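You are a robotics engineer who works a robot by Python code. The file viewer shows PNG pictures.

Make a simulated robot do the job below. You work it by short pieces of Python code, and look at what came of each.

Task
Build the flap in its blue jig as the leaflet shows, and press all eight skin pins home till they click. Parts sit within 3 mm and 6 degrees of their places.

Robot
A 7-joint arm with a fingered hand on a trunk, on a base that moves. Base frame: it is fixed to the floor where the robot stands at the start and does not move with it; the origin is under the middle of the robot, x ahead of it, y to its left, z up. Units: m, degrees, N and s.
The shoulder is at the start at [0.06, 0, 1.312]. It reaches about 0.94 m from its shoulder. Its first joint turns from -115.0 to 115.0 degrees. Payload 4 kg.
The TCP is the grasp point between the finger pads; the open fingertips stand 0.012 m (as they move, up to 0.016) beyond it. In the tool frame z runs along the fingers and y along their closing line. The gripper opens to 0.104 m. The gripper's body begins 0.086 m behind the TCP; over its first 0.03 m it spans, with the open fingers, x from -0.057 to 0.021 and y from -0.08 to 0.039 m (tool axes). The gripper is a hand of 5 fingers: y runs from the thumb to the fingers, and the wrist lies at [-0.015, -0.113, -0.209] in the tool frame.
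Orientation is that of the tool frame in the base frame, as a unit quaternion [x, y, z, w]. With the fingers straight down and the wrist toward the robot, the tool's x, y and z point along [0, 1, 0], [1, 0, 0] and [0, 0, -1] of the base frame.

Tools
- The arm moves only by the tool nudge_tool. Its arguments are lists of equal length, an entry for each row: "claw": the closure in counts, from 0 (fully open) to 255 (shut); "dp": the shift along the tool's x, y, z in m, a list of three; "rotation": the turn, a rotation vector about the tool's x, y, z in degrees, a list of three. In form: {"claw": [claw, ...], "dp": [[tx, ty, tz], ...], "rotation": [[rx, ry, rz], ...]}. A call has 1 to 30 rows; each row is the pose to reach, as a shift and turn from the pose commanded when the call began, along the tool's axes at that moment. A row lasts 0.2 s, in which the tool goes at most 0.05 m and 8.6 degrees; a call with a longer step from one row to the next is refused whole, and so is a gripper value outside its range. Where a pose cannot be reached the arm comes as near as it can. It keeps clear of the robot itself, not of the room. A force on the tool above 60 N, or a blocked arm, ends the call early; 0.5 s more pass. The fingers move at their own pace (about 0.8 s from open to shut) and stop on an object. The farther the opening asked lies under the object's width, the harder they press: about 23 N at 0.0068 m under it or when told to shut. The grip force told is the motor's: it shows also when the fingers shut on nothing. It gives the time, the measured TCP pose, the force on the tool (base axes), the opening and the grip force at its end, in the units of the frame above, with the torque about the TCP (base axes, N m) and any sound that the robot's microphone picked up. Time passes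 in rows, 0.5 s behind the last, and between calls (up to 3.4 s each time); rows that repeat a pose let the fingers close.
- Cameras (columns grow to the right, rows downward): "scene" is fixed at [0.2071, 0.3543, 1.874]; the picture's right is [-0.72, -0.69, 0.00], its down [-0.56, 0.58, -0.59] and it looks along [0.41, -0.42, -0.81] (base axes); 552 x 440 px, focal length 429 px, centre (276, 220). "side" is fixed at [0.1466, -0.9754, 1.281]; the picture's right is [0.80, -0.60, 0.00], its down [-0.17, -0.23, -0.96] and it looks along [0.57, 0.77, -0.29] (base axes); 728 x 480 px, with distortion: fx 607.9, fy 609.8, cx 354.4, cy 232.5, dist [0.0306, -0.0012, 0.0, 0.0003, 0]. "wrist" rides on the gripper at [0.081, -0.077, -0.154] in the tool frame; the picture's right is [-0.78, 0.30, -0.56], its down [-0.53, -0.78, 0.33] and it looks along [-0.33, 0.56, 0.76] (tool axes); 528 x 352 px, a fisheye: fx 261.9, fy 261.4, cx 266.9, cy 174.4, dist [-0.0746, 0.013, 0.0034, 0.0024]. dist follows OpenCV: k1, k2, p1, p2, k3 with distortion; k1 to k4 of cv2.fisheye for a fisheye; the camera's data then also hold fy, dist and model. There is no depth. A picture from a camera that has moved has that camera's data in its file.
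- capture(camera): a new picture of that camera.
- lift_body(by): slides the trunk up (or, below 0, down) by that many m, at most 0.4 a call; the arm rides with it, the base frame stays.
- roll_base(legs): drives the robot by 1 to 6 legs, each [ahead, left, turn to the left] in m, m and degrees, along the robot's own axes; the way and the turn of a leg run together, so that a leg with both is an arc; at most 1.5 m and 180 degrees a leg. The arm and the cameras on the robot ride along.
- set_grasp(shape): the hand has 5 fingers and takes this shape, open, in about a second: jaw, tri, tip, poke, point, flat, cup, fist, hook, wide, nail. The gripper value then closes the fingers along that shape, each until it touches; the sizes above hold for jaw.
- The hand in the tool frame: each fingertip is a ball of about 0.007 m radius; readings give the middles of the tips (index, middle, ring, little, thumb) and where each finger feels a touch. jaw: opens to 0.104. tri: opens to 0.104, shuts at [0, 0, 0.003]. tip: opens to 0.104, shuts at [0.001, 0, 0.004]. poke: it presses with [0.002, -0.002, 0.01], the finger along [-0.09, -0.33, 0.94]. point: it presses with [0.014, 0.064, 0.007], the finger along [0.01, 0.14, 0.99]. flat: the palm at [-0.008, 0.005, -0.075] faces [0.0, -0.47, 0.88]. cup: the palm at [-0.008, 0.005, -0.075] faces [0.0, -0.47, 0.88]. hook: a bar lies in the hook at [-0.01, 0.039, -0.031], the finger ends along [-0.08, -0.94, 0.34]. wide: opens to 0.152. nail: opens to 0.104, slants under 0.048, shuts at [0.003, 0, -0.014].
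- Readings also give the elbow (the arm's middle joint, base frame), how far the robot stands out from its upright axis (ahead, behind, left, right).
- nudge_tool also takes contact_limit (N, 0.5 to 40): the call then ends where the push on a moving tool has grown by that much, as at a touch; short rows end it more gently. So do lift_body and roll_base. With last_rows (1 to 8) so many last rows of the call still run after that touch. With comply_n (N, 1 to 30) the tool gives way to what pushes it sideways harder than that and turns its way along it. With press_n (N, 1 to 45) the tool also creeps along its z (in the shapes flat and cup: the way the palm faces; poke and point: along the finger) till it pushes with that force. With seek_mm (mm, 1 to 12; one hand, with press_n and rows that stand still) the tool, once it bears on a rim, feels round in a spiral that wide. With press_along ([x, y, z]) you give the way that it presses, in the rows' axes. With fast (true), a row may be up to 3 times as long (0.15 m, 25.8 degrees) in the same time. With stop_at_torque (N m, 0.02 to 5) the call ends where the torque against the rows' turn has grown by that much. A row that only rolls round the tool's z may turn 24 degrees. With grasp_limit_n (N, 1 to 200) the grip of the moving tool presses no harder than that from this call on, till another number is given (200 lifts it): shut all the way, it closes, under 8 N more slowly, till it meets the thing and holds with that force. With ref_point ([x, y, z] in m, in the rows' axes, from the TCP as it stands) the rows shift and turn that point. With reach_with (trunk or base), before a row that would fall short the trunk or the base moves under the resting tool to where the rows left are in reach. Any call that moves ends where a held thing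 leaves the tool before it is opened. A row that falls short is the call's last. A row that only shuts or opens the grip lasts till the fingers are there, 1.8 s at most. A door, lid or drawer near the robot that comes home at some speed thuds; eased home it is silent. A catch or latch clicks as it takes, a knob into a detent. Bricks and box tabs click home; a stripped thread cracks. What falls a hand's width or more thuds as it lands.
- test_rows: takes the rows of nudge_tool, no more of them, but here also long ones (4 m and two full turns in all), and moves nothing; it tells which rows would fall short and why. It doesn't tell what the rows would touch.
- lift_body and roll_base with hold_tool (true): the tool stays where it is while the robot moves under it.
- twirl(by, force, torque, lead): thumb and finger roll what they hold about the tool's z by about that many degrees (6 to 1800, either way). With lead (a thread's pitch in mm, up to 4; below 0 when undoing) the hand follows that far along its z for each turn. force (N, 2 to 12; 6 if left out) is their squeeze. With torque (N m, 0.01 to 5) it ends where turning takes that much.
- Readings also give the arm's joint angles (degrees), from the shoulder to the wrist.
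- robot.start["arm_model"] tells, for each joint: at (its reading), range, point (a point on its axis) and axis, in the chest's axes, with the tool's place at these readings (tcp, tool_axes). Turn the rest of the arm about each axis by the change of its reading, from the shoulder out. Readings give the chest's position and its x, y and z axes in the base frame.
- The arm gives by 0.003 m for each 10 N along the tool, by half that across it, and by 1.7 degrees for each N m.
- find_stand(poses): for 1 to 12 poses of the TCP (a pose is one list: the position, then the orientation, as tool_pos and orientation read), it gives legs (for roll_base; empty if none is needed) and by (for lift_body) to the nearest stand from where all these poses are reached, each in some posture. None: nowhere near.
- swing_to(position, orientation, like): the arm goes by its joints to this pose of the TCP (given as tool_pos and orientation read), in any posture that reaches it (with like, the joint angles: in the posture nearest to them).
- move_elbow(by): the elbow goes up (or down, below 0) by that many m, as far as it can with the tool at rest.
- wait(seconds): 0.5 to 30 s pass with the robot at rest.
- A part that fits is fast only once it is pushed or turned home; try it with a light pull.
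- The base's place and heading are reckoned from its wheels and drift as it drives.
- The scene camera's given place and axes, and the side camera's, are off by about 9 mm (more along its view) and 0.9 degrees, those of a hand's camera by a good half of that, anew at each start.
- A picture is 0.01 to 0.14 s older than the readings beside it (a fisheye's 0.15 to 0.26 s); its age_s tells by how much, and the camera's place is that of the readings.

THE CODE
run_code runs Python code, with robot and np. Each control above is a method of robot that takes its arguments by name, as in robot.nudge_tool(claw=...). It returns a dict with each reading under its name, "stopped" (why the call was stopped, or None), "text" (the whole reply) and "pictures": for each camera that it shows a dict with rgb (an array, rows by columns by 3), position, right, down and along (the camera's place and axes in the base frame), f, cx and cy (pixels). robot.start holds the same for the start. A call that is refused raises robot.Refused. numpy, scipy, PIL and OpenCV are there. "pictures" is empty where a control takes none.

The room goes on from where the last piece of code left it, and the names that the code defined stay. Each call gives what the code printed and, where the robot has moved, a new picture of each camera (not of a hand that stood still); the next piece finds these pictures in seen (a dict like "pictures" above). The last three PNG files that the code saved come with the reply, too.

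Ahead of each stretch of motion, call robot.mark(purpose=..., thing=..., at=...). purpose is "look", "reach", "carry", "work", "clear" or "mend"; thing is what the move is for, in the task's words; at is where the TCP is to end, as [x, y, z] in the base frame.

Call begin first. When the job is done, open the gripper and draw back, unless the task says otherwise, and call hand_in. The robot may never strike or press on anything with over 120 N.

Request:
begin()

```text
The code runs in /workdir/runs/start0.
clock: 0.0
tool_pos: [0.2603, -0.3636, 1.1695]
orientation: [0.707, 0.707, -0.001, 0.0]
force: [0.2, 0.2, 0.0]
torque: [-0.03, -0.02, -0.02]
opening: 0.1038
grip_force: 0.0
shape: jaw
fingertips: [[0.0059, 0.0584, 0.0032], [-0.0107, 0.0588, 0.0046], [-0.0273, 0.059, 0.0], [-0.0427, 0.0568, -0.0187], [-0.0001, -0.0593, 0.0022]]
joint angles: [102.5, 27.7, 30.7, 111.5, 35.6, 40.1, -102.7]
elbow: [0.0224, -0.1597, 1.6228]
trunk travel left (down, up): [-0.892, 0.098]
robot x, y, heading: [-0.001, -0.0002, -0.0]
stands out: [0.336, 0.276, 0.276, 0.433]
chest position: [0.0005, -0.0009, 1.3127]
chest axes: [[1.0, 0.0, -0.0002], [0.0, 1.0, 0.0007], [0.0002, -0.0007, 1.0]]
at 0 s; pictures: scene, wrist, side
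```

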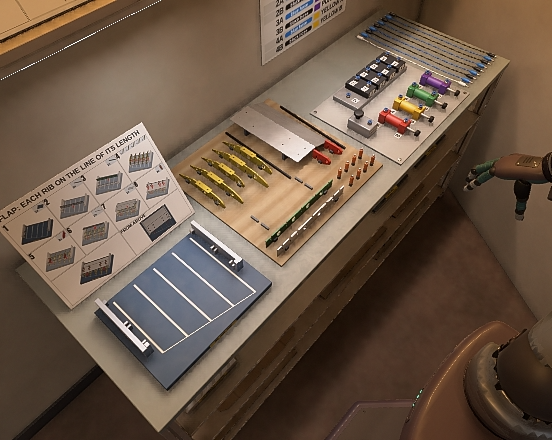

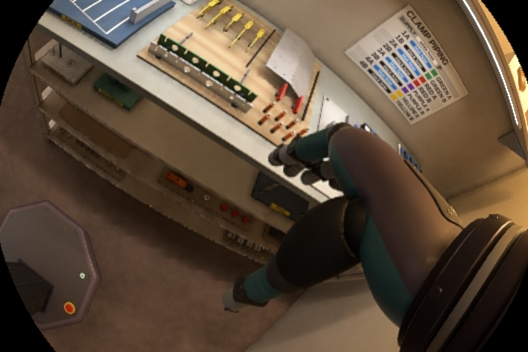

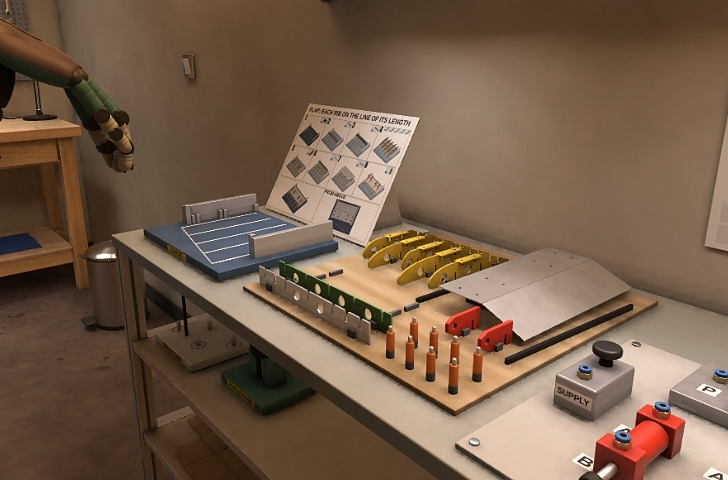

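```python
import numpy as np, cv2
from PIL import Image
print(robot.start.keys())
for k,v in robot.start.items():
    if k not in('pictures',): print(k, v if k!='text' else '')
P=robot.start['pictures']
for k,p in P.items():
    print(k,{a:(b if a!='rgb' else b.shape) for a,b in p.items()})
def crop(p,x0,y0,x1,y1,s,name):
    im=p['rgb'] if isinstance(p,dict) else p
    c=Image.fromarray(im[y0:y1,x0:x1]).resize((int((x1-x0)*s),int((y1-y0)*s)),Image.BICUBIC)
    c.save(name)
crop(P['scene'],0,110,210,320,5,'a.png')
crop(P['side'],255,95,430,255,6,'b.png')
crop(P['scene'],80,90,400,400,4,'c.png')
```

```text
dict_keys(['stopped', 'text', 'clock', 'tool_pos', 'orientation', 'force', 'torque', 'opening', 'grip_force', 'shape', 'fingertips', 'joint angles', 'elbow', 'trunk travel left (down, up)', 'robot x, y, heading', 'stands out', 'chest position', 'chest axes', 'pictures', 'arm_model'])
stopped None
text 
clock 0.0
tool_pos [0.2603, -0.3636, 1.1695]
orientation [0.707, 0.707, -0.001, 0.0]
force [0.2, 0.2, 0.0]
torque [-0.03, -0.02, -0.02]
opening 0.1038
grip_force 0.0
shape jaw
fingertips [[0.0059, 0.0584, 0.0032], [-0.0107, 0.0588, 0.0046], [-0.0273, 0.059, 0.0], [-0.0427, 0.0568, -0.0187], [-0.0001, -0.0593, 0.0022]]
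joint angles [102.5, 27.7, 30.7, 111.5, 35.6, 40.1, -102.7]
elbow [0.0224, -0.1597, 1.6228]
trunk travel left (down, up) [-0.892, 0.098]
robot x, y, heading [-0.001, -0.0002, -0.0]
stands out [0.336, 0.276, 0.276, 0.433]
chest position [0.0005, -0.0009, 1.3127]
chest axes [[1.0, 0.0, -0.0002], [0.0, 1.0, 0.0007], [0.0002, -0.0007, 1.0]]
arm_model {'at': [102.45, 27.65, 30.65, 111.51, 35.63, 40.11, -102.73], 'range': [[-112.0, 112.0], [-18.0, 155.0], [-147.0, 147.0], [2.0, 152.0], [-164.0, 164.0], [-115.0, 115.0], [-172.0, 172.0]], 'point': [[0.0598, 0.0008, -0.0999], [0.0598, 0.0009, 0.0001], [0.0493, -0.0467, 0.0932], [0.0247, -0.1576, 0.3102], [0.0636, -0.228, 0.2323], [0.1462, -0.3777, 0.0667], [0.1883, -0.3777, 0.0108]], 'axis': [[0.0002, -0.0007, -1.0], [0.9765, -0.2156, 0.0003], [-0.1002, -0.4526, 0.886], [0.9374, 0.2556, 0.2366], [0.3471, -0.6289, -0.6957], [0.7789, -0.2199, 0.5874], [0.602, -0.0005, -0.7985]], 'slides': [False, False, False, False, False, False, False], 'tcp': [0.2597, -0.3628, -0.1425], 'tool_axes': [[-0.0001, 1.0, -0.0007], [1.0, 0.0001, 0.0002], [0.0002, -0.0007, -1.0]]}
scene {'position': array([0.2071, 0.3543, 1.874 ]), 'right': array([-0.7215, -0.6924,  0.    ]), 'down': array([-0.5607,  0.5842, -0.5868]), 'along': array([ 0.4063, -0.4234, -0.8097]), 'f': 429.2, 'cx': 276.0, 'cy': 220.0, 'age_s': 0.086, 'rgb': (440, 552, 3)}
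wrist {'position': array([ 0.1826, -0.284 ,  1.3227]), 'right': array([ 0.2971, -0.7752,  0.5574]), 'down': array([-0.7758, -0.5364, -0.3323]), 'along': array([ 0.5565, -0.3337, -0.7609]), 'f': 261.9, 'cx': 266.9, 'cy': 174.4, 'fy': 261.4, 'dist': array([-0.0746,  0.013 ,  0.0034,  0.0024]), 'model': 'fisheye', 'age_s': 0.205, 'rgb': (352, 528, 3)}
side {'position': array([ 0.1466, -0.9754,  1.281 ]), 'right': array([ 0.8032, -0.5958,  0.    ]), 'down': array([-0.1723, -0.2323, -0.9573]), 'along': array([ 0.5703,  0.7688, -0.2892]), 'f': 607.9, 'cx': 354.4, 'cy': 232.5, 'fy': 609.8, 'dist': array([ 0.0306, -0.0012,  0.    ,  0.0003,  0.    ]), 'model': 'radial', 'age_s': 0.068, 'rgb': (480, 728, 3)}
at 0 s; pictures: a.png, b.png, c.png
```

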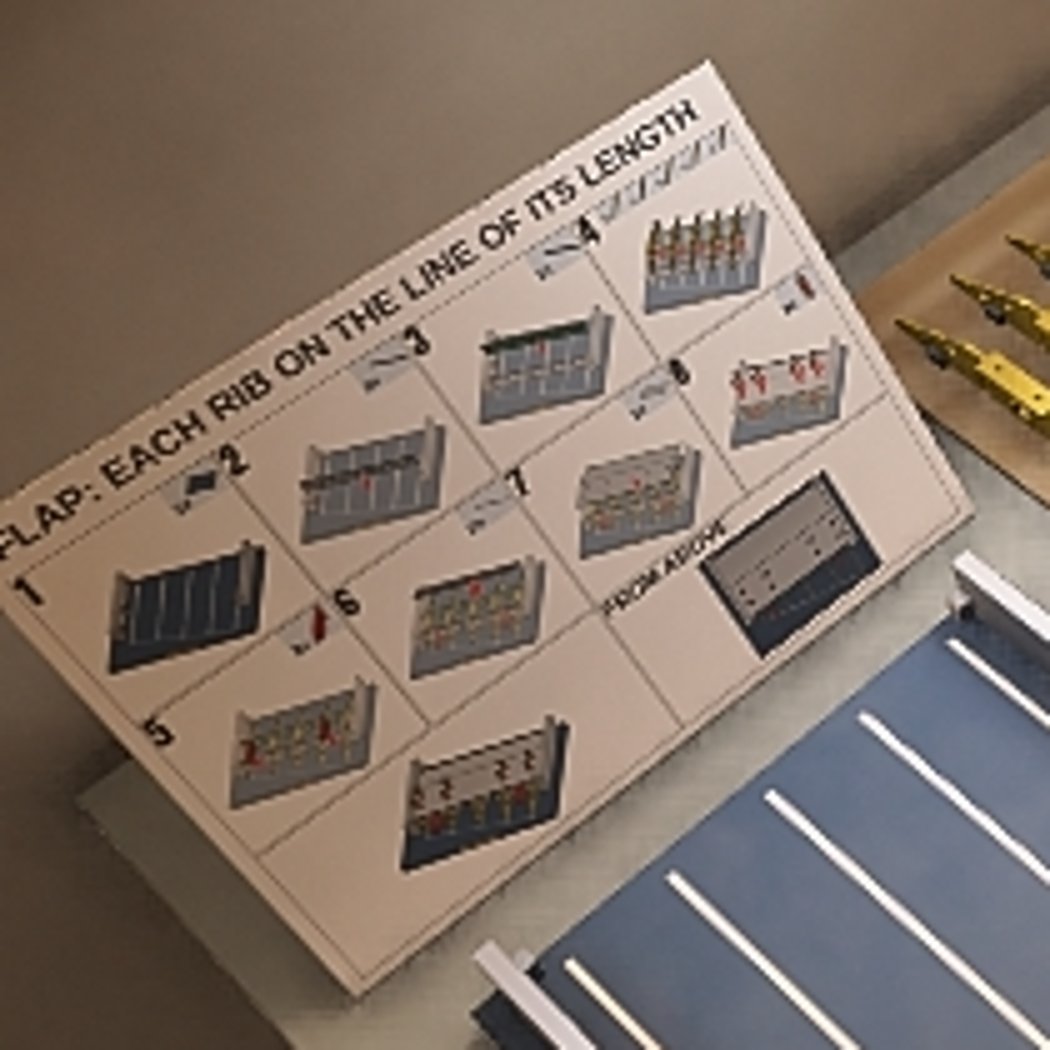

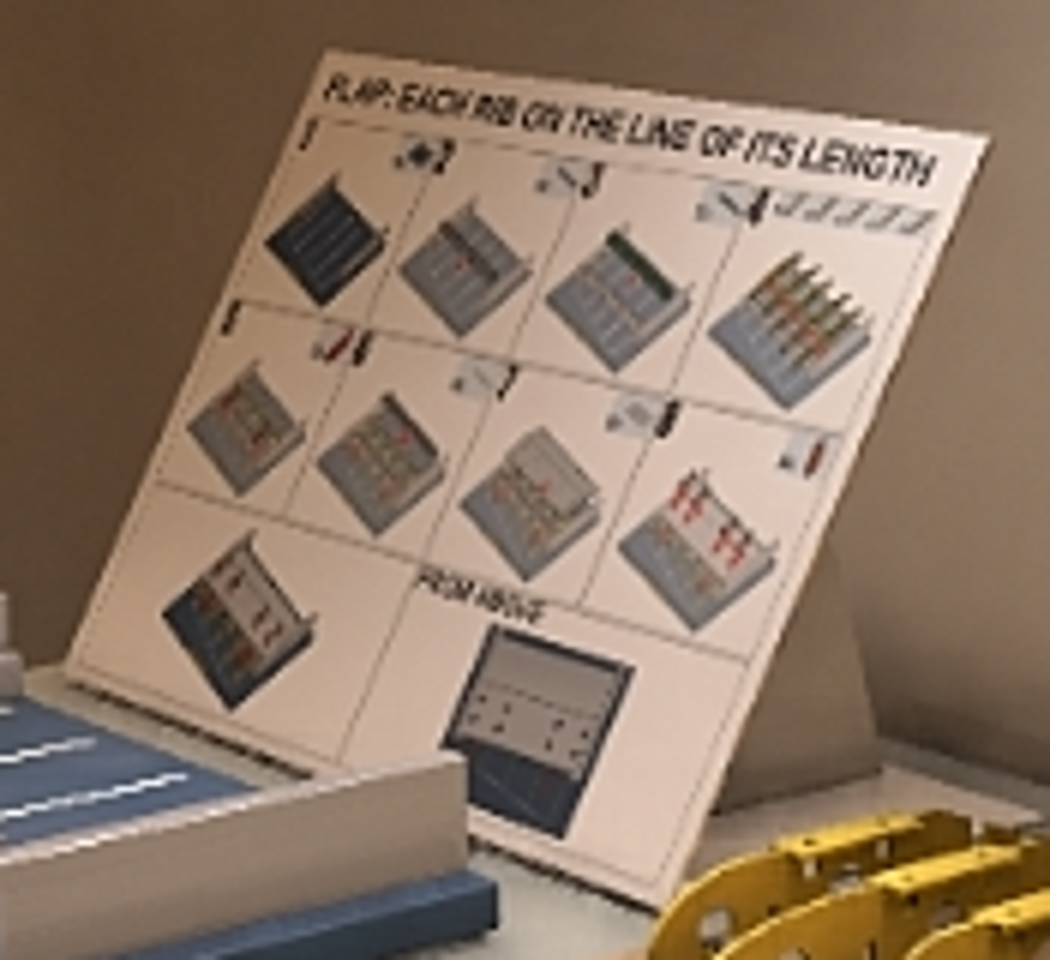

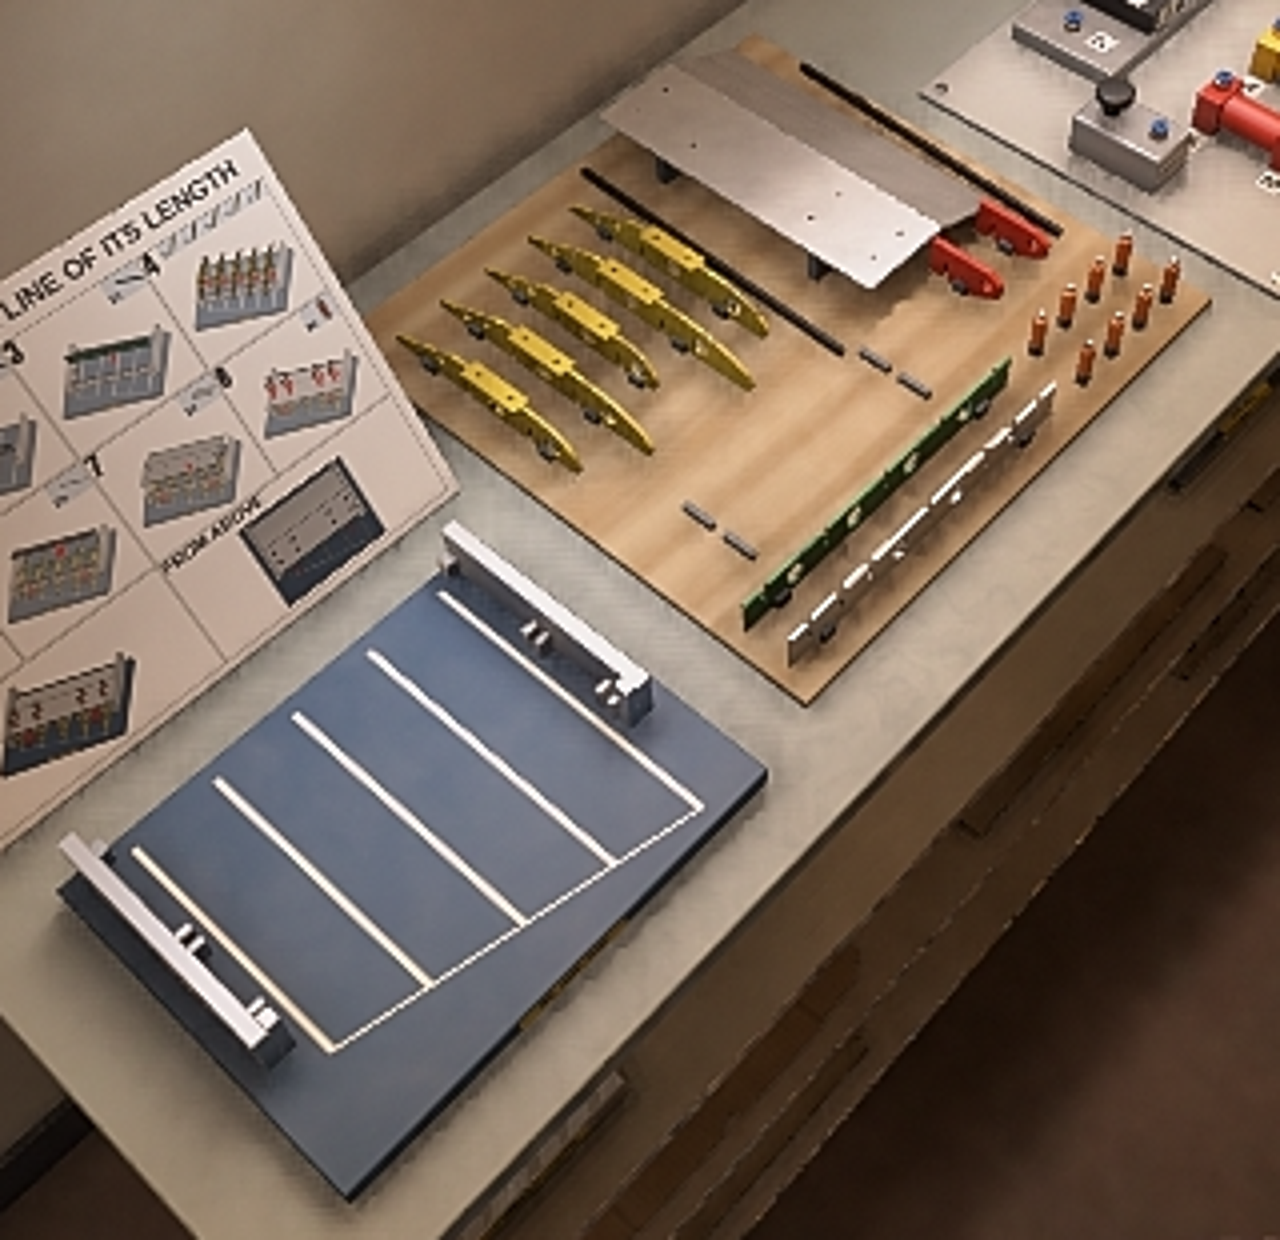

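```python
def cap(cam,n=1):
    ims=[]
    for i in range(n):
        r=robot.capture(camera=cam)
        p=r['pictures'][cam]; ims.append(p['rgb'].astype(np.float32))
    p=dict(p); p['rgb']=np.clip(np.mean(ims,0)+.5,0,255).astype(np.uint8); p['sd']=np.std(ims,0).mean()
    return p
import time
t=time.time()
S0=cap('scene',6); D0=cap('side',6); W0=cap('wrist',3)
print(time.time()-t,S0['sd'],D0['sd'],W0['sd'])
r=robot.capture(camera='scene');print(r.keys(), r['text'])
crop(D0,130,170,400,330,5,'a.png')
crop(D0,330,210,670,420,4,'b.png')
crop(D0,230,230,440,360,6,'c.png')
```

```text
6.897904872894287 0.6621346 0.66158104 2.2268293
dict_keys(['stopped', 'text', 'taken', 'pictures']) taken
at 0 s; pictures: a.png, b.png, c.png
```

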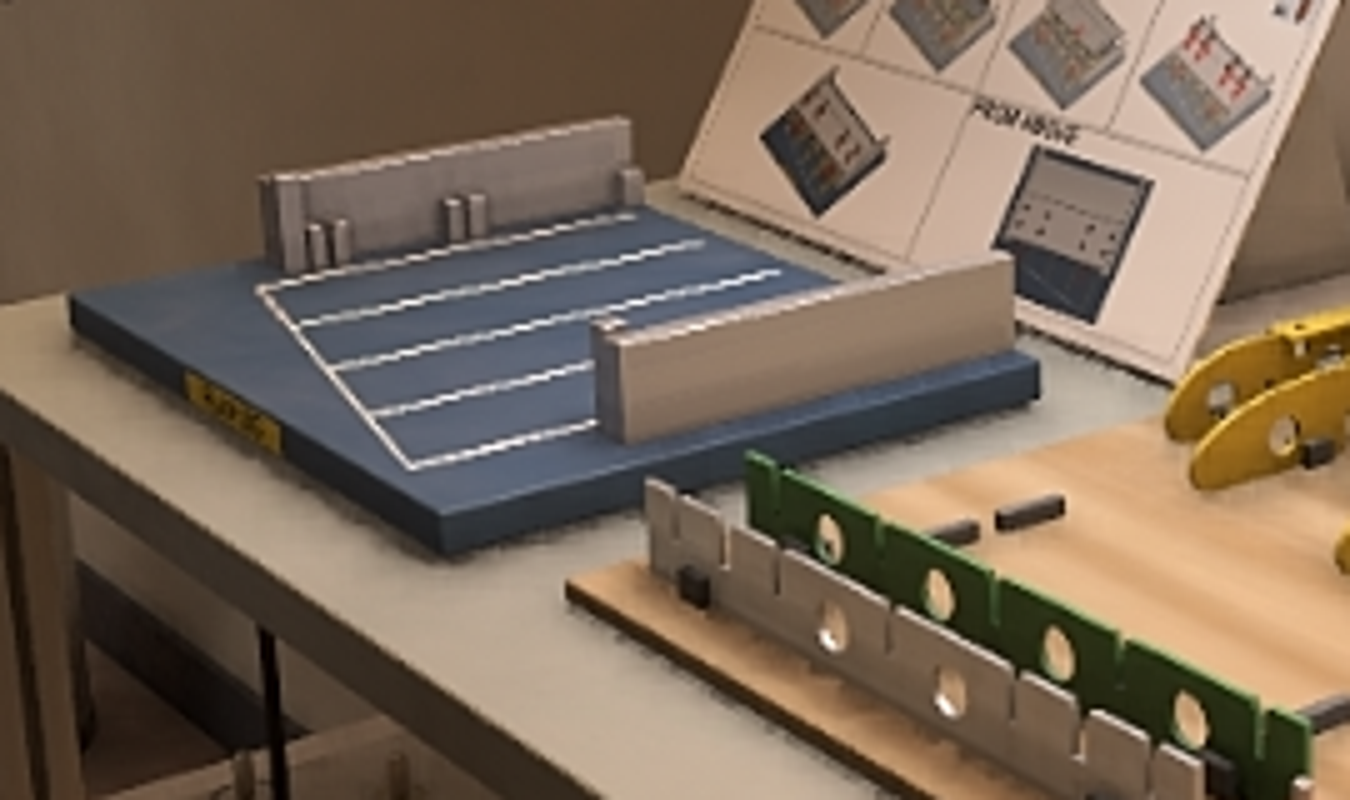

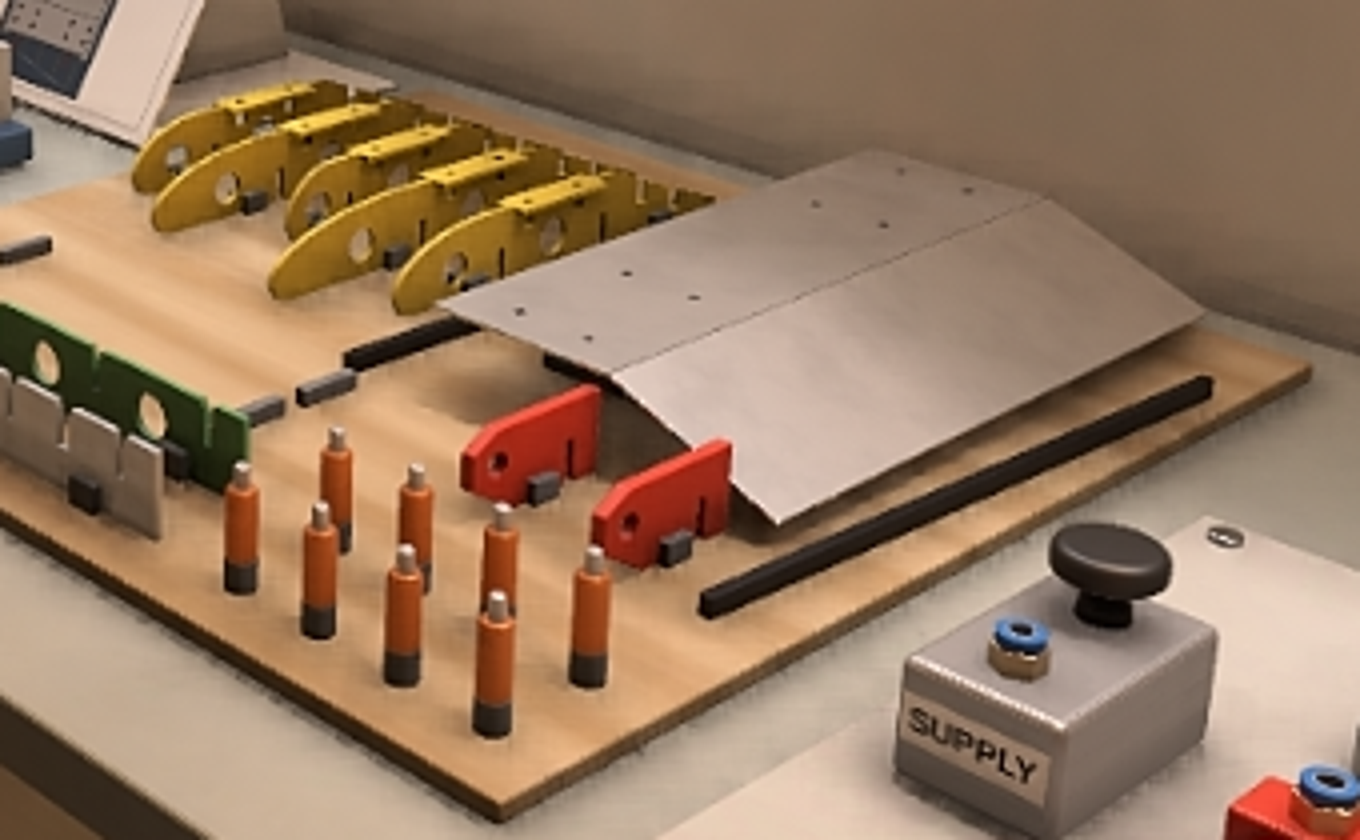

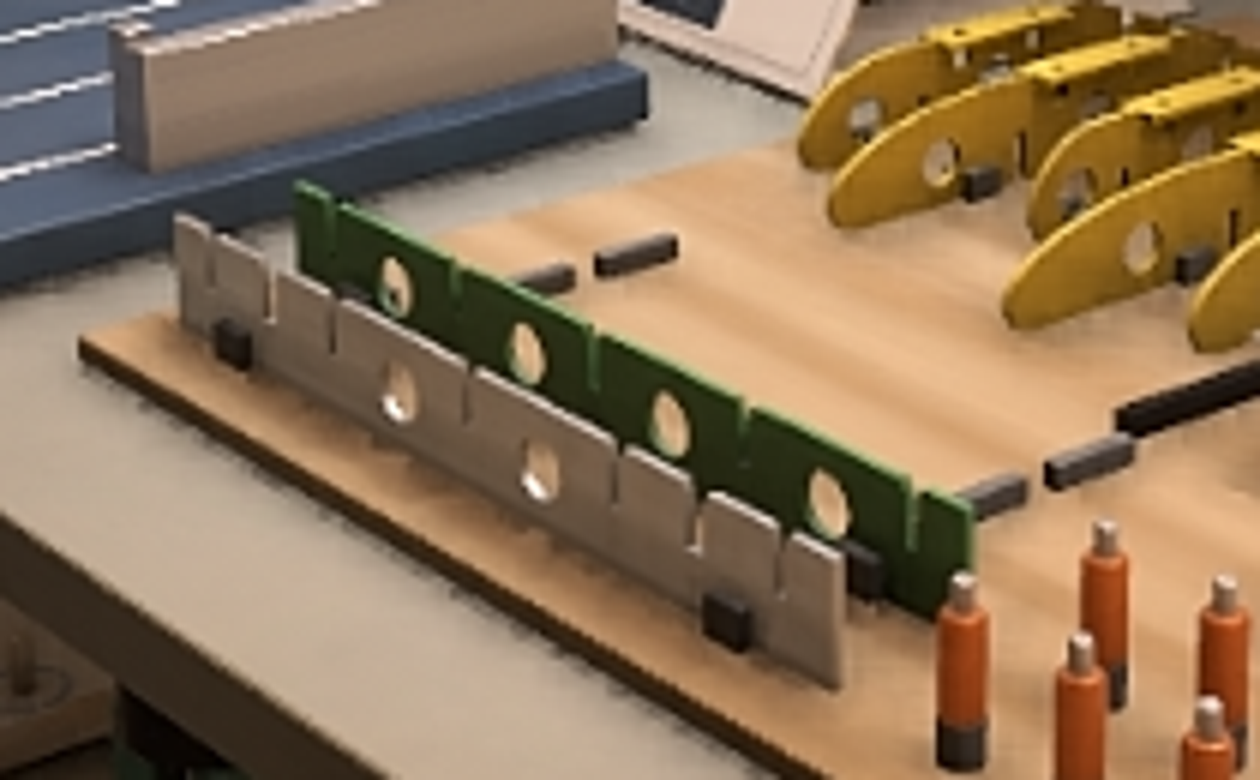

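```python
from scipy.spatial.transform import Rotation as Rot
def Rcam(p): return np.array([p['right'],p['down'],p['along']],float)
def proj(p,X):
    X=np.atleast_2d(np.asarray(X,float)); c=(X-p['position'])@Rcam(p).T
    fx=p['f']; fy=p.get('fy',fx); m=p.get('model')
    if m=='fisheye':
        r=np.hypot(c[:,0],c[:,1]); th=np.arctan2(r,c[:,2]); k=p['dist']
        td=th*(1+k[0]*th**2+k[1]*th**4+k[2]*th**6+k[3]*th**8)
        s=td/np.maximum(r,1e-12); x=c[:,0]*s; y=c[:,1]*s
    else:
        x=c[:,0]/c[:,2]; y=c[:,1]/c[:,2]
        if m=='radial':
            k1,k2,p1,p2,k3=p['dist']; r2=x*x+y*y; d=1+k1*r2+k2*r2*r2+k3*r2**3
            x,y=x*d+2*p1*x*y+p2*(r2+2*x*x), y*d+p1*(r2+2*y*y)+2*p2*x*y
    return np.stack([fx*x+p['cx'],fy*y+p['cy']],1)
def ray(p,uv):
    uv=np.atleast_2d(np.asarray(uv,float)); fx=p['f']; fy=p.get('fy',fx); m=p.get('model')
    x=(uv[:,0]-p['cx'])/fx; y=(uv[:,1]-p['cy'])/fy
    if m=='fisheye':
        td=np.hypot(x,y); th=td.copy(); k=p['dist']
        for i in range(15):
            f=th*(1+k[0]*th**2+k[1]*th**4+k[2]*th**6+k[3]*th**8)-td
            th=th-f/(1+3*k[0]*th**2+5*k[1]*th**4+7*k[2]*th**6+9*k[3]*th**8)
        s=np.sin(th)/np.maximum(td,1e-12); c=np.stack([x*s,y*s,np.cos(th)],1)
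    else:
        if m=='radial':
            k1,k2,p1,p2,k3=p['dist']; x0,y0=x.copy(),y.copy()
            for i in range(10):
                r2=x*x+y*y; d=1+k1*r2+k2*r2*r2+k3*r2**3
                x,y=(x0-2*p1*x*y-p2*(r2+2*x*x))/d,(y0-p1*(r2+2*y*y)-2*p2*x*y)/d
        c=np.stack([x,y,np.ones_like(x)],1); c/=np.linalg.norm(c,axis=1)[:,None]
    return c@Rcam(p)
def onz(p,uv,z):
    d=ray(p,uv); t=(z-p['position'][2])/d[:,2]; return np.squeeze(p['position']+d*t[:,None])
def tri(obs):
    A=np.zeros((3,3));b=np.zeros(3)
    for p,uv in obs:
        d=ray(p,uv)[0]; M=np.eye(3)-np.outer(d,d); A+=M; b+=M@p['position']
    X=np.linalg.solve(A,b)
    return X,[np.round(proj(p,X)[0]-uv,1) for p,uv in obs]
np.set_printoptions(precision=4,suppress=True,linewidth=160)
sc=lambda x,y:(80+x/4,90+y/4)
sa=lambda x,y:(130+x/5,170+y/5)
sb=lambda x,y:(330+x/4,210+y/4)
pts={'jig FL top':(sc(350,1195),sa(68,295)),'jig FR top':(sc(768,772),sa(443,515)),
'board FL':(sc(806,703),sa(566,583)),'board FR':(sc(1211,297),sb(500,803)),'board BR':(sc(750,36),sb(1311,366)),
'line5 front':(sc(701,806),sa(411,467)),'line1 front':(sc(334,1049),sa(259,290)),'line1 back':(sc(136,850),sa(635,215)),
'skin c':(sc(868,289),sb(436,305)),'leaf TR':(sc(246,128),(255+991/5.485,95+135/6)),
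'skin hole':(sc(900,233),sb(589,338)),
'pin':(sc(1175,259),sb(498,594)),
'wall R front top':(sc(648,678),sa(620,340)),'wall R back top':(sc(455,521),sa(1012,256))}
for k,(a,b) in pts.items():
    print(k,*tri([(S0,a),(D0,b)]))
```

```text
jig FL top [0.5464 0.3376 0.9008] [array([1.2, 2. ]), array([ 2.1, -1. ])]
jig FR top [ 0.5648 -0.0061  0.8963] [array([0.6, 1. ]), array([ 1.5, -0.9])]
board FL [ 0.5851 -0.0637  0.8846] [array([0.8, 1.4]), array([ 2.1, -1.3])]
board FR [ 0.6091 -0.5511  0.8823] [array([0.4, 0.9]), array([ 2.1, -1.7])]
board BR [ 1.0954 -0.5275  0.8845] [array([0. , 0.1]), array([ 0.2, -0.1])]
line5 front [0.5756 0.0416 0.8995] [array([1. , 1.7]), array([ 2.2, -1.3])]
line1 front [0.6167 0.2946 0.9013] [array([1.1, 2. ]), array([ 2.1, -1.2])]
line1 back [0.8048 0.3026 0.9031] [array([0.5, 1. ]), array([ 0.9, -0.7])]
skin c [ 0.7848 -0.3401  0.9253] [array([0.2, 0.5]), array([ 0.8, -0.7])]
leaf TR [ 1.056  -0.0268  1.1325] [array([-0.7, -4.2]), array([-3.3,  3.9])]
skin hole [ 0.8061 -0.4004  0.9264] [array([0.2, 0.5]), array([ 0.9, -0.8])]
pin [ 0.6339 -0.5226  0.9284] [array([0.3, 0.8]), array([ 1.7, -1.4])]
wall R front top [0.6489 0.0154 0.9411] [array([0.5, 1. ]), array([ 1.2, -0.9])]
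wall R back top [0.8311 0.0211 0.9417] [array([0.3, 0.7]), array([ 0.7, -0.7])]
at 0 s; pictures: none, as the robot has not moved
```

```python
def ortho(p,x0,x1,y0,y1,z,res=0.0005,name=None,grid=0.05,ang=0):
    # picture: up=+x, left=+y
    xs=np.arange(x1,x0,-res); ys=np.arange(y1,y0,-res)
    X,Y=np.meshgrid(xs,ys,indexing='ij')
    uv=proj(p,np.stack([X.ravel(),Y.ravel(),np.full(X.size,z)],1)).astype(np.float32)
    im=cv2.remap(p['rgb'],uv[:,0].reshape(X.shape)-.5,uv[:,1].reshape(X.shape)-.5,cv2.INTER_CUBIC)
    if grid:
        for x in np.arange(np.ceil(x0/grid)*grid,x1,grid):
            i=int(round((x1-x)/res)); cv2.line(im,(0,i),(12,i),(0,255,255),1); cv2.putText(im,'%.3f'%x,(14,i+4),0,.4,(0,255,255),1)
        for y in np.arange(np.ceil(y0/grid)*grid,y1,grid):
            j=int(round((y1-y)/res)); cv2.line(im,(j,0),(j,12),(0,255,255),1); cv2.putText(im,'%.3f'%y,(j-20,24),0,.4,(0,255,255),1)
    if name: Image.fromarray(im).save(name)
    return im
ortho(S0,0.5,1.15,-0.6,0.42,0.9,0.0007,'a.png')
def rect(p,q,w,h,name):
    H=cv2.getPerspectiveTransform(np.float32(q)-.5,np.float32([[0,0],[w,0],[w,h],[0,h]]))
    im=cv2.warpPerspective(p['rgb'],H,(w,h),flags=cv2.INTER_LANCZOS4); Image.fromarray(im).save(name); return im
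_=rect(S0,[(-6,213),(141.8,122),(194.5,213),(71.5,309)],1400,1050,'b.png')
_=rect(D0,[(255+327/6,95+50/6),(255+991/6,95+135/6),(255+660/6,95+912/6),(255+65/6,95+675/6)],1400,1050,'c.png')
```

```text
at 0 s; pictures: a.png, b.png, c.png
```

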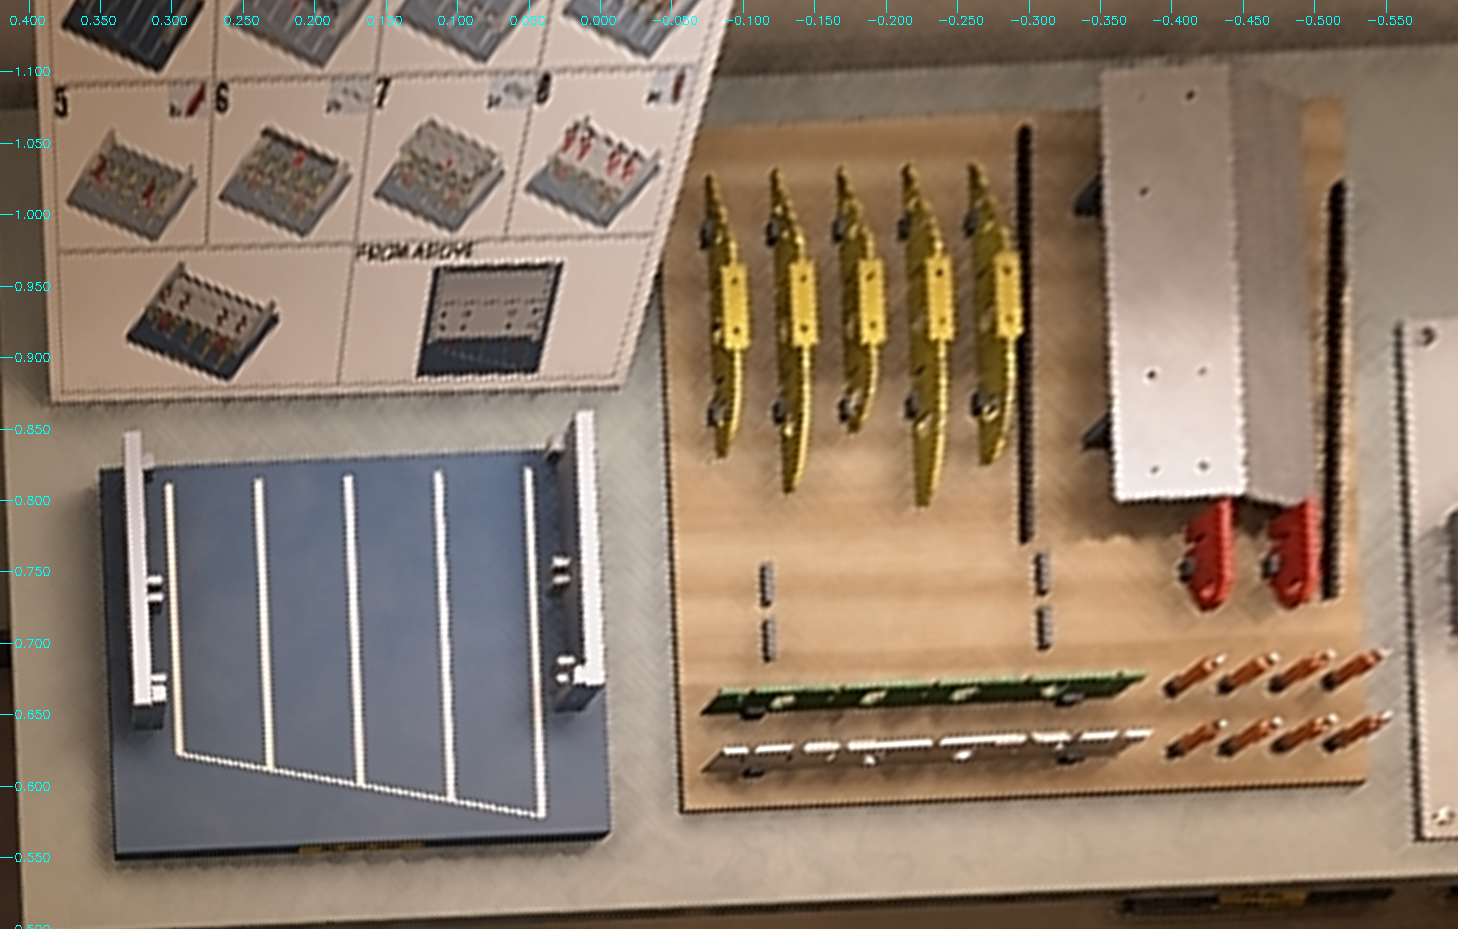

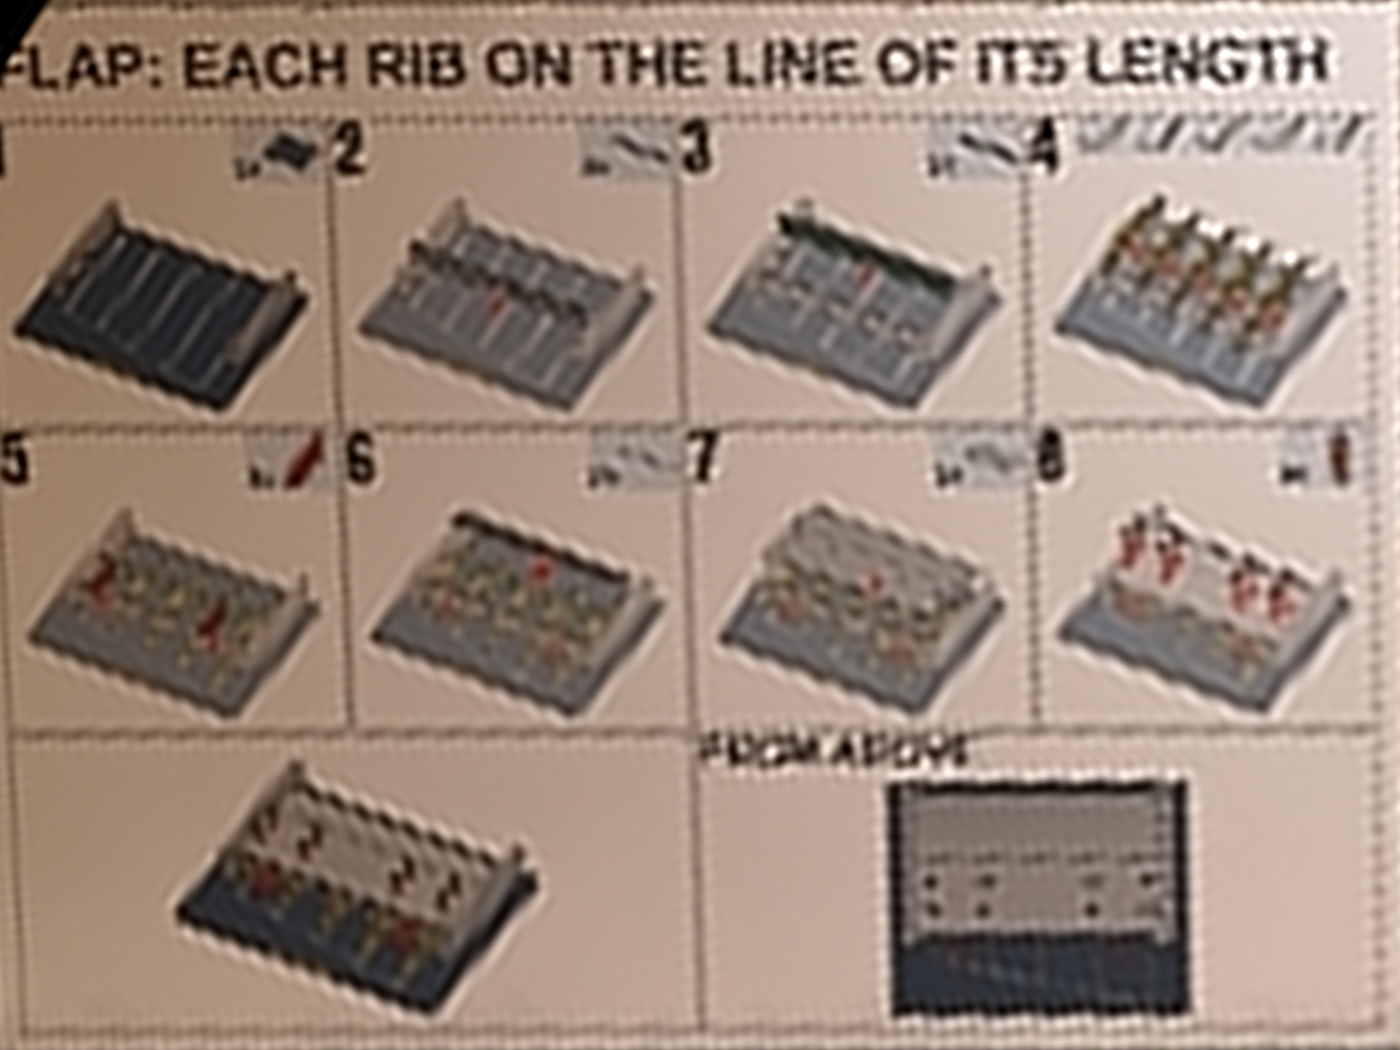

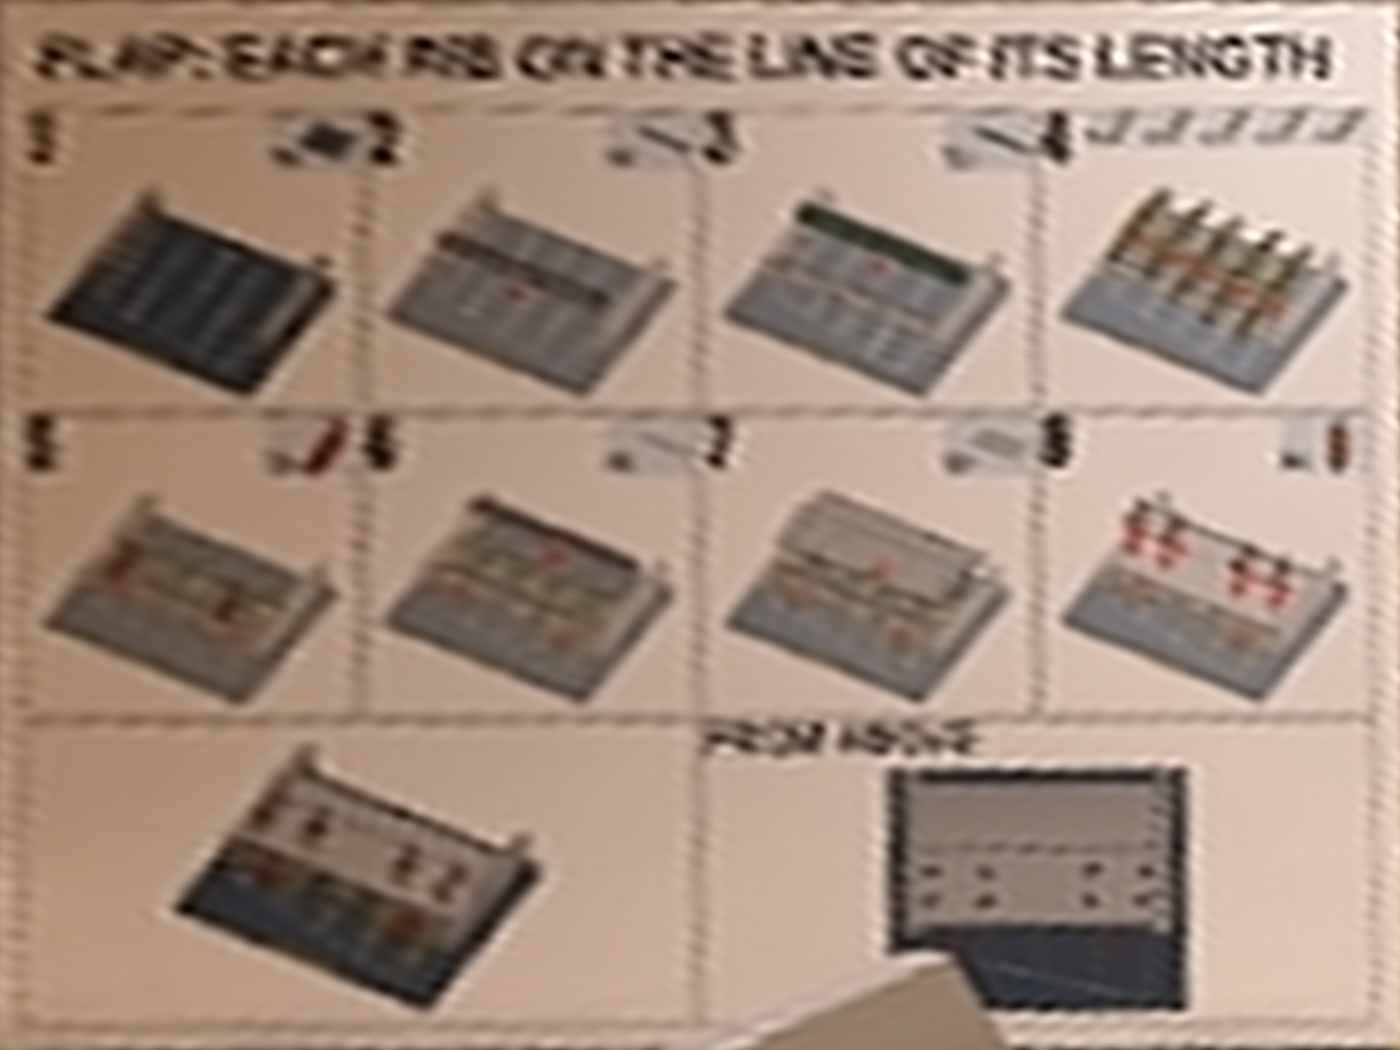

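```python
for uv in [(161,432),(300,271),(400,170),(510,62)]: print(onz(S0,uv,0.875))
for uv in [(112,236),(300,375),(450,475)]: print(onz(D0,uv,0.875))
AM=robot.start['arm_model']
q0=np.array(AM['at']); JP=np.array(AM['point']); JA=np.array(AM['axis']); JA/=np.linalg.norm(JA,axis=1)[:,None]; JR=np.array(AM['range'])
T0=np.array(AM['tcp']); R0=np.array(AM['tool_axes']).T
def fk(q):
    R=np.eye(3); t=np.zeros(3); pts=[]
    for i in range(7):
        pts.append(R@JP[i]+t)
        Ri=Rot.from_rotvec(JA[i]*np.radians(q[i]-q0[i])).as_matrix()
        t=t+R@(JP[i]-Ri@JP[i]); R=R@Ri
    return R@T0+t,R@R0,np.array(pts)
from scipy.optimize import least_squares
RD=np.array([[0,1,0],[1,0,0],[0,0,-1.]]).T
def ori(yaw,tx=0,ty=0):
    return Rot.from_euler('z',yaw,degrees=True).as_matrix()@RD@Rot.from_rotvec(np.radians([tx,ty,0])).as_matrix()
def ik(p,R,chest,qi,w=1e-5):
    def f(q):
        t,Rr,_=fk(q); return np.r_[t+chest-p,0.2*Rot.from_matrix(Rr@R.T).as_rotvec(),w*(q-qi)]
    s=least_squares(f,np.clip(qi,JR[:,0]+1,JR[:,1]-1),bounds=(JR[:,0],JR[:,1])); return s.x,np.linalg.norm(s.fun[:6])
tg={'spar':([.61,-.22,.91],2),'spar j':([.745,.17,.93],2),'rib a':([.925,-.08,.915],92),'rib e':([.935,-.27,.915],92),'rib j1':([.70,.30,.93],92),'rib j5':([.71,.045,.93],92),
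'br':([.75,-.48,.905],92),'br-':([.75,-.48,.905],-88),'brj':([.65,.27,.93],92),'st1':([.92,-.295,.887],-88),'st2':([.88,-.512,.887],-88),'stj':([.79,.175,.925],2),'skin':([.93,-.42,.92],-88),'pin':([.63,-.51,.91],2),'pinj':([.72,.30,.97],2)}
poses=[list(p)+list(Rot.from_matrix(ori(y)).as_quat()) for p,y in tg.values()]
try: print(robot.find_stand(poses=[poses[i] for i in (0,1,2,3,4,5,6,9,10,12,13,14)]))
except Exception as e: print(e)
for ch in ([.21,-.15,1.2],[.21,-.15,1.31]):
    ch=np.array(ch); print(ch)
    for k,(p,y) in tg.items():
        q,e=ik(np.array(p),ori(y),ch,np.array([10,50,0,70,0,30,0.]))
        print(k,np.round(q),round(e,4),fk(q)[2][3]+ch)
```

```text
[0.5003 0.4003 0.875 ]
[ 0.5471 -0.0918  0.875 ]
[ 0.5617 -0.5775  0.875 ]
[ 0.5762 -1.3553  0.875 ]
[0.4917 0.4079 0.875 ]
[ 0.5097 -0.3671  0.875 ]
[ 0.5283 -0.6205  0.875 ]
{'stopped': None, 'text': 'legs: None\nby: None', 'legs': None, 'by': None, 'pictures': {}}
[ 0.21 -0.15  1.2 ]
spar [ 28.  40.   7. 137. -21. -32.  -5.] 0.0 [ 0.4689 -0.2553  1.4677]
spar j [-65.  57. -35.  95.  15.   8.  34.] 0.0 [0.3931 0.116  1.3925]
rib a [  11.   84.   30.   28.    7.   75. -100.] 0.0 [ 0.6123 -0.2127  1.2341]
rib e [  19.   95.   20.    2.   15.   93. -111.] 0.0175 [ 0.599  -0.2641  1.17  ]
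rib j1 [-12.  69.  44.  73. -14.  29. -55.] 0.0 [ 0.5887 -0.0786  1.326 ]
rib j5 [ 27.  66.  53.  96. -18.  33. -74.] 0.0 [ 0.555  -0.2922  1.3439]
br [  48.   83.   25.   32.    2.   92. -132.] 0.0 [ 0.5006 -0.4087  1.2429]
br- [ -4.  69. -47.  85.  17.  25.  61.] 0.0 [ 0.5954 -0.1238  1.326 ]
brj [ -7.  65.  46.  87. -20.  21. -49.] 0.0 [ 0.5832 -0.1085  1.3504]
st1 [-11.  80. -36.  48.  -2.  56.  93.] 0.0 [ 0.6083 -0.0848  1.2615]
st2 [ 10.  81. -35.  43.  -1.  46.  76.] 0.0 [ 0.61   -0.2121  1.2527]
stj [-58.  60. -32.  86.  11.  11.  36.] 0.0 [0.4286 0.1084 1.376 ]
skin [  4.  80. -32.  37.  -6.  57.  83.] 0.0 [ 0.614  -0.1742  1.2581]
pin [ 90.  63.  45.  98. -18.  15. -56.] 0.0 [ 0.2698 -0.4617  1.3576]
pinj [-72.  59. -34.  77.  -4.  27.  60.] 0.0 [0.3607 0.1363 1.3812]
[ 0.21 -0.15  1.31]
spar [ 24.  64.   2. 127. -18. -47.  -9.] 0.0 [ 0.5575 -0.2786  1.4617]
spar j [-62.  72. -31.  89.  28.  -1.  27.] 0.0 [0.4238 0.1452 1.4204]
rib a [   4.  104.   20.    2.   18.   80. -104.] 0.0005 [ 0.6078 -0.1731  1.2227]
rib e [  19.  104.   21.    2.   13.   83. -116.] 0.03 [ 0.5911 -0.2609  1.2278]
rib j1 [-14.  83.  43.  66. -18.  24. -60.] 0.0 [ 0.6072 -0.0665  1.353 ]
rib j5 [ 24.  80.  48.  90. -26.  26. -77.] 0.0 [ 0.5851 -0.2892  1.369 ]
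br [  44.  101.   18.   12.    8.   94. -136.] 0.0 [ 0.5189 -0.3864  1.2459]
br- [ -3.  84. -45.  77.  23.  20.  64.] 0.0 [ 0.6174 -0.132   1.3472]
brj [ -9.  79.  43.  81. -27.  15. -51.] 0.0 [ 0.609  -0.0935  1.376 ]
st1 [ -7.  94. -33.  35.  -5.  55.  99.] 0.0 [ 0.6162 -0.1064  1.285 ]
st2 [ 15.  96. -33.  30.  -5.  46.  83.] 0.0 [ 0.6067 -0.2364  1.2732]
stj [-57.  75. -31.  79.  22.   4.  32.] 0.0 [0.4515 0.1358 1.401 ]
skin [  8.  95. -29.  24.  -9.  56.  89.] 0.0 [ 0.6152 -0.1966  1.2801]
pin [ 88.  79.  42.  91. -29.   9. -54.] 0.0 [ 0.2821 -0.4926  1.376 ]
pinj [-74.  74. -38.  73.   8.  19.  58.] 0.0 [0.3635 0.174  1.4065]
at 0 s; pictures: scene, wrist, side
```

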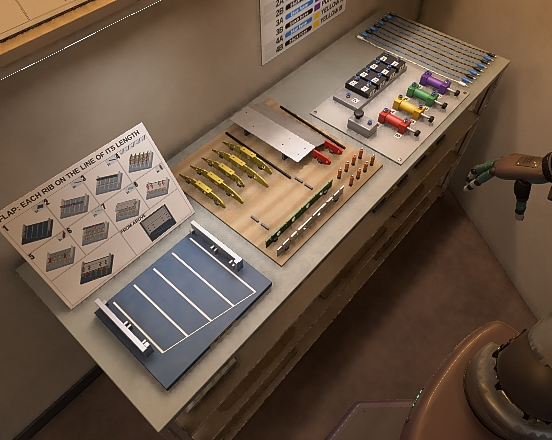

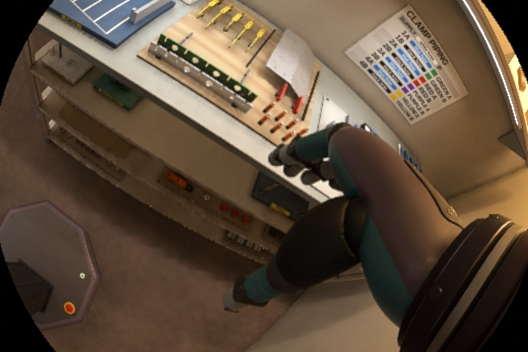

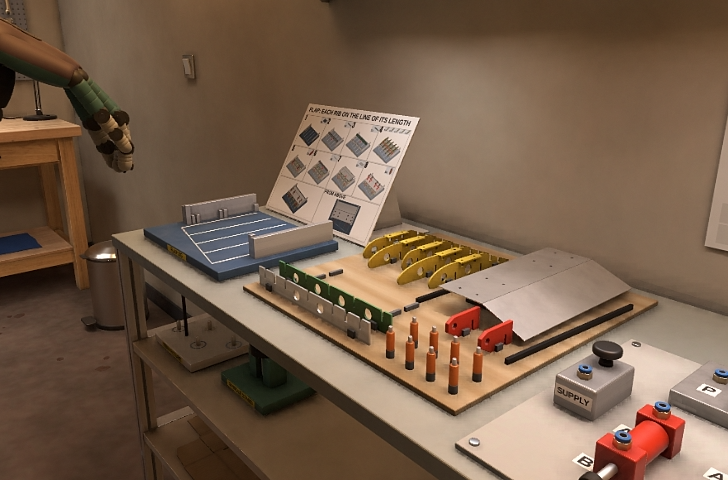

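```python
def PQ(p,R): return [float(a) for a in p]+[float(a) for a in Rot.from_matrix(R).as_quat()]
def fs(L):
    r=robot.find_stand(poses=[PQ(p,ori(*o)) for p,o in L]); return r['legs'],r['by']
for k,(p,y) in tg.items(): print(k,fs([(p,(y,))]))
L=[([.61,-.22,.91],(2,)),([.745,.17,.93],(2,)),([.925,-.08,.915],(92,0,-10)),([.93,-.175,.915],(92,0,-10)),([.935,-.27,.915],(-88,)),([.70,.30,.93],(92,0,-10)),([.71,.17,.93],(-88,)),([.88,-.512,.887],(-88,)),([.93,-.42,.92],(-88,)),([.72,.30,.97],(2,))]
print(ori(92,0,-10)[:,2],fs(L))
crop(S0,300,280,552,440,4,'a.png')
crop(W0,0,0,330,352,3,'b.png')
```

```text
spar ([], 0.0)
spar j ([[0.075, 0.0, 0.0]], 0.0)
rib a ([[0.225, -0.15, 0.0]], -0.2)
rib e (None, None)
rib j1 ([[0.15, 0.075, 0.0]], 0.0)
rib j5 ([[0.15, 0.0, 0.0]], 0.0)
br ([[0.225, -0.375, 0.0]], -0.1)
br- ([[0.225, -0.15, 0.0]], 0.0)
brj ([[0.075, 0.0, 0.0]], -0.1)
st1 ([[0.225, -0.15, 0.0]], -0.2)
st2 ([[0.225, -0.375, 0.0]], -0.2)
stj ([[0.15, 0.0, 0.0]], 0.0)
skin ([[0.225, -0.225, 0.0]], -0.1)
pin ([[0.15, -0.15, 0.0]], 0.0)
pinj ([[0.075, 0.075, 0.0]], 0.0)
[ 0.1735  0.0061 -0.9848] ([[0.225, -0.15, 0.0]], -0.2)
at 0 s; pictures: scene, wrist, side, a.png, b.png
```

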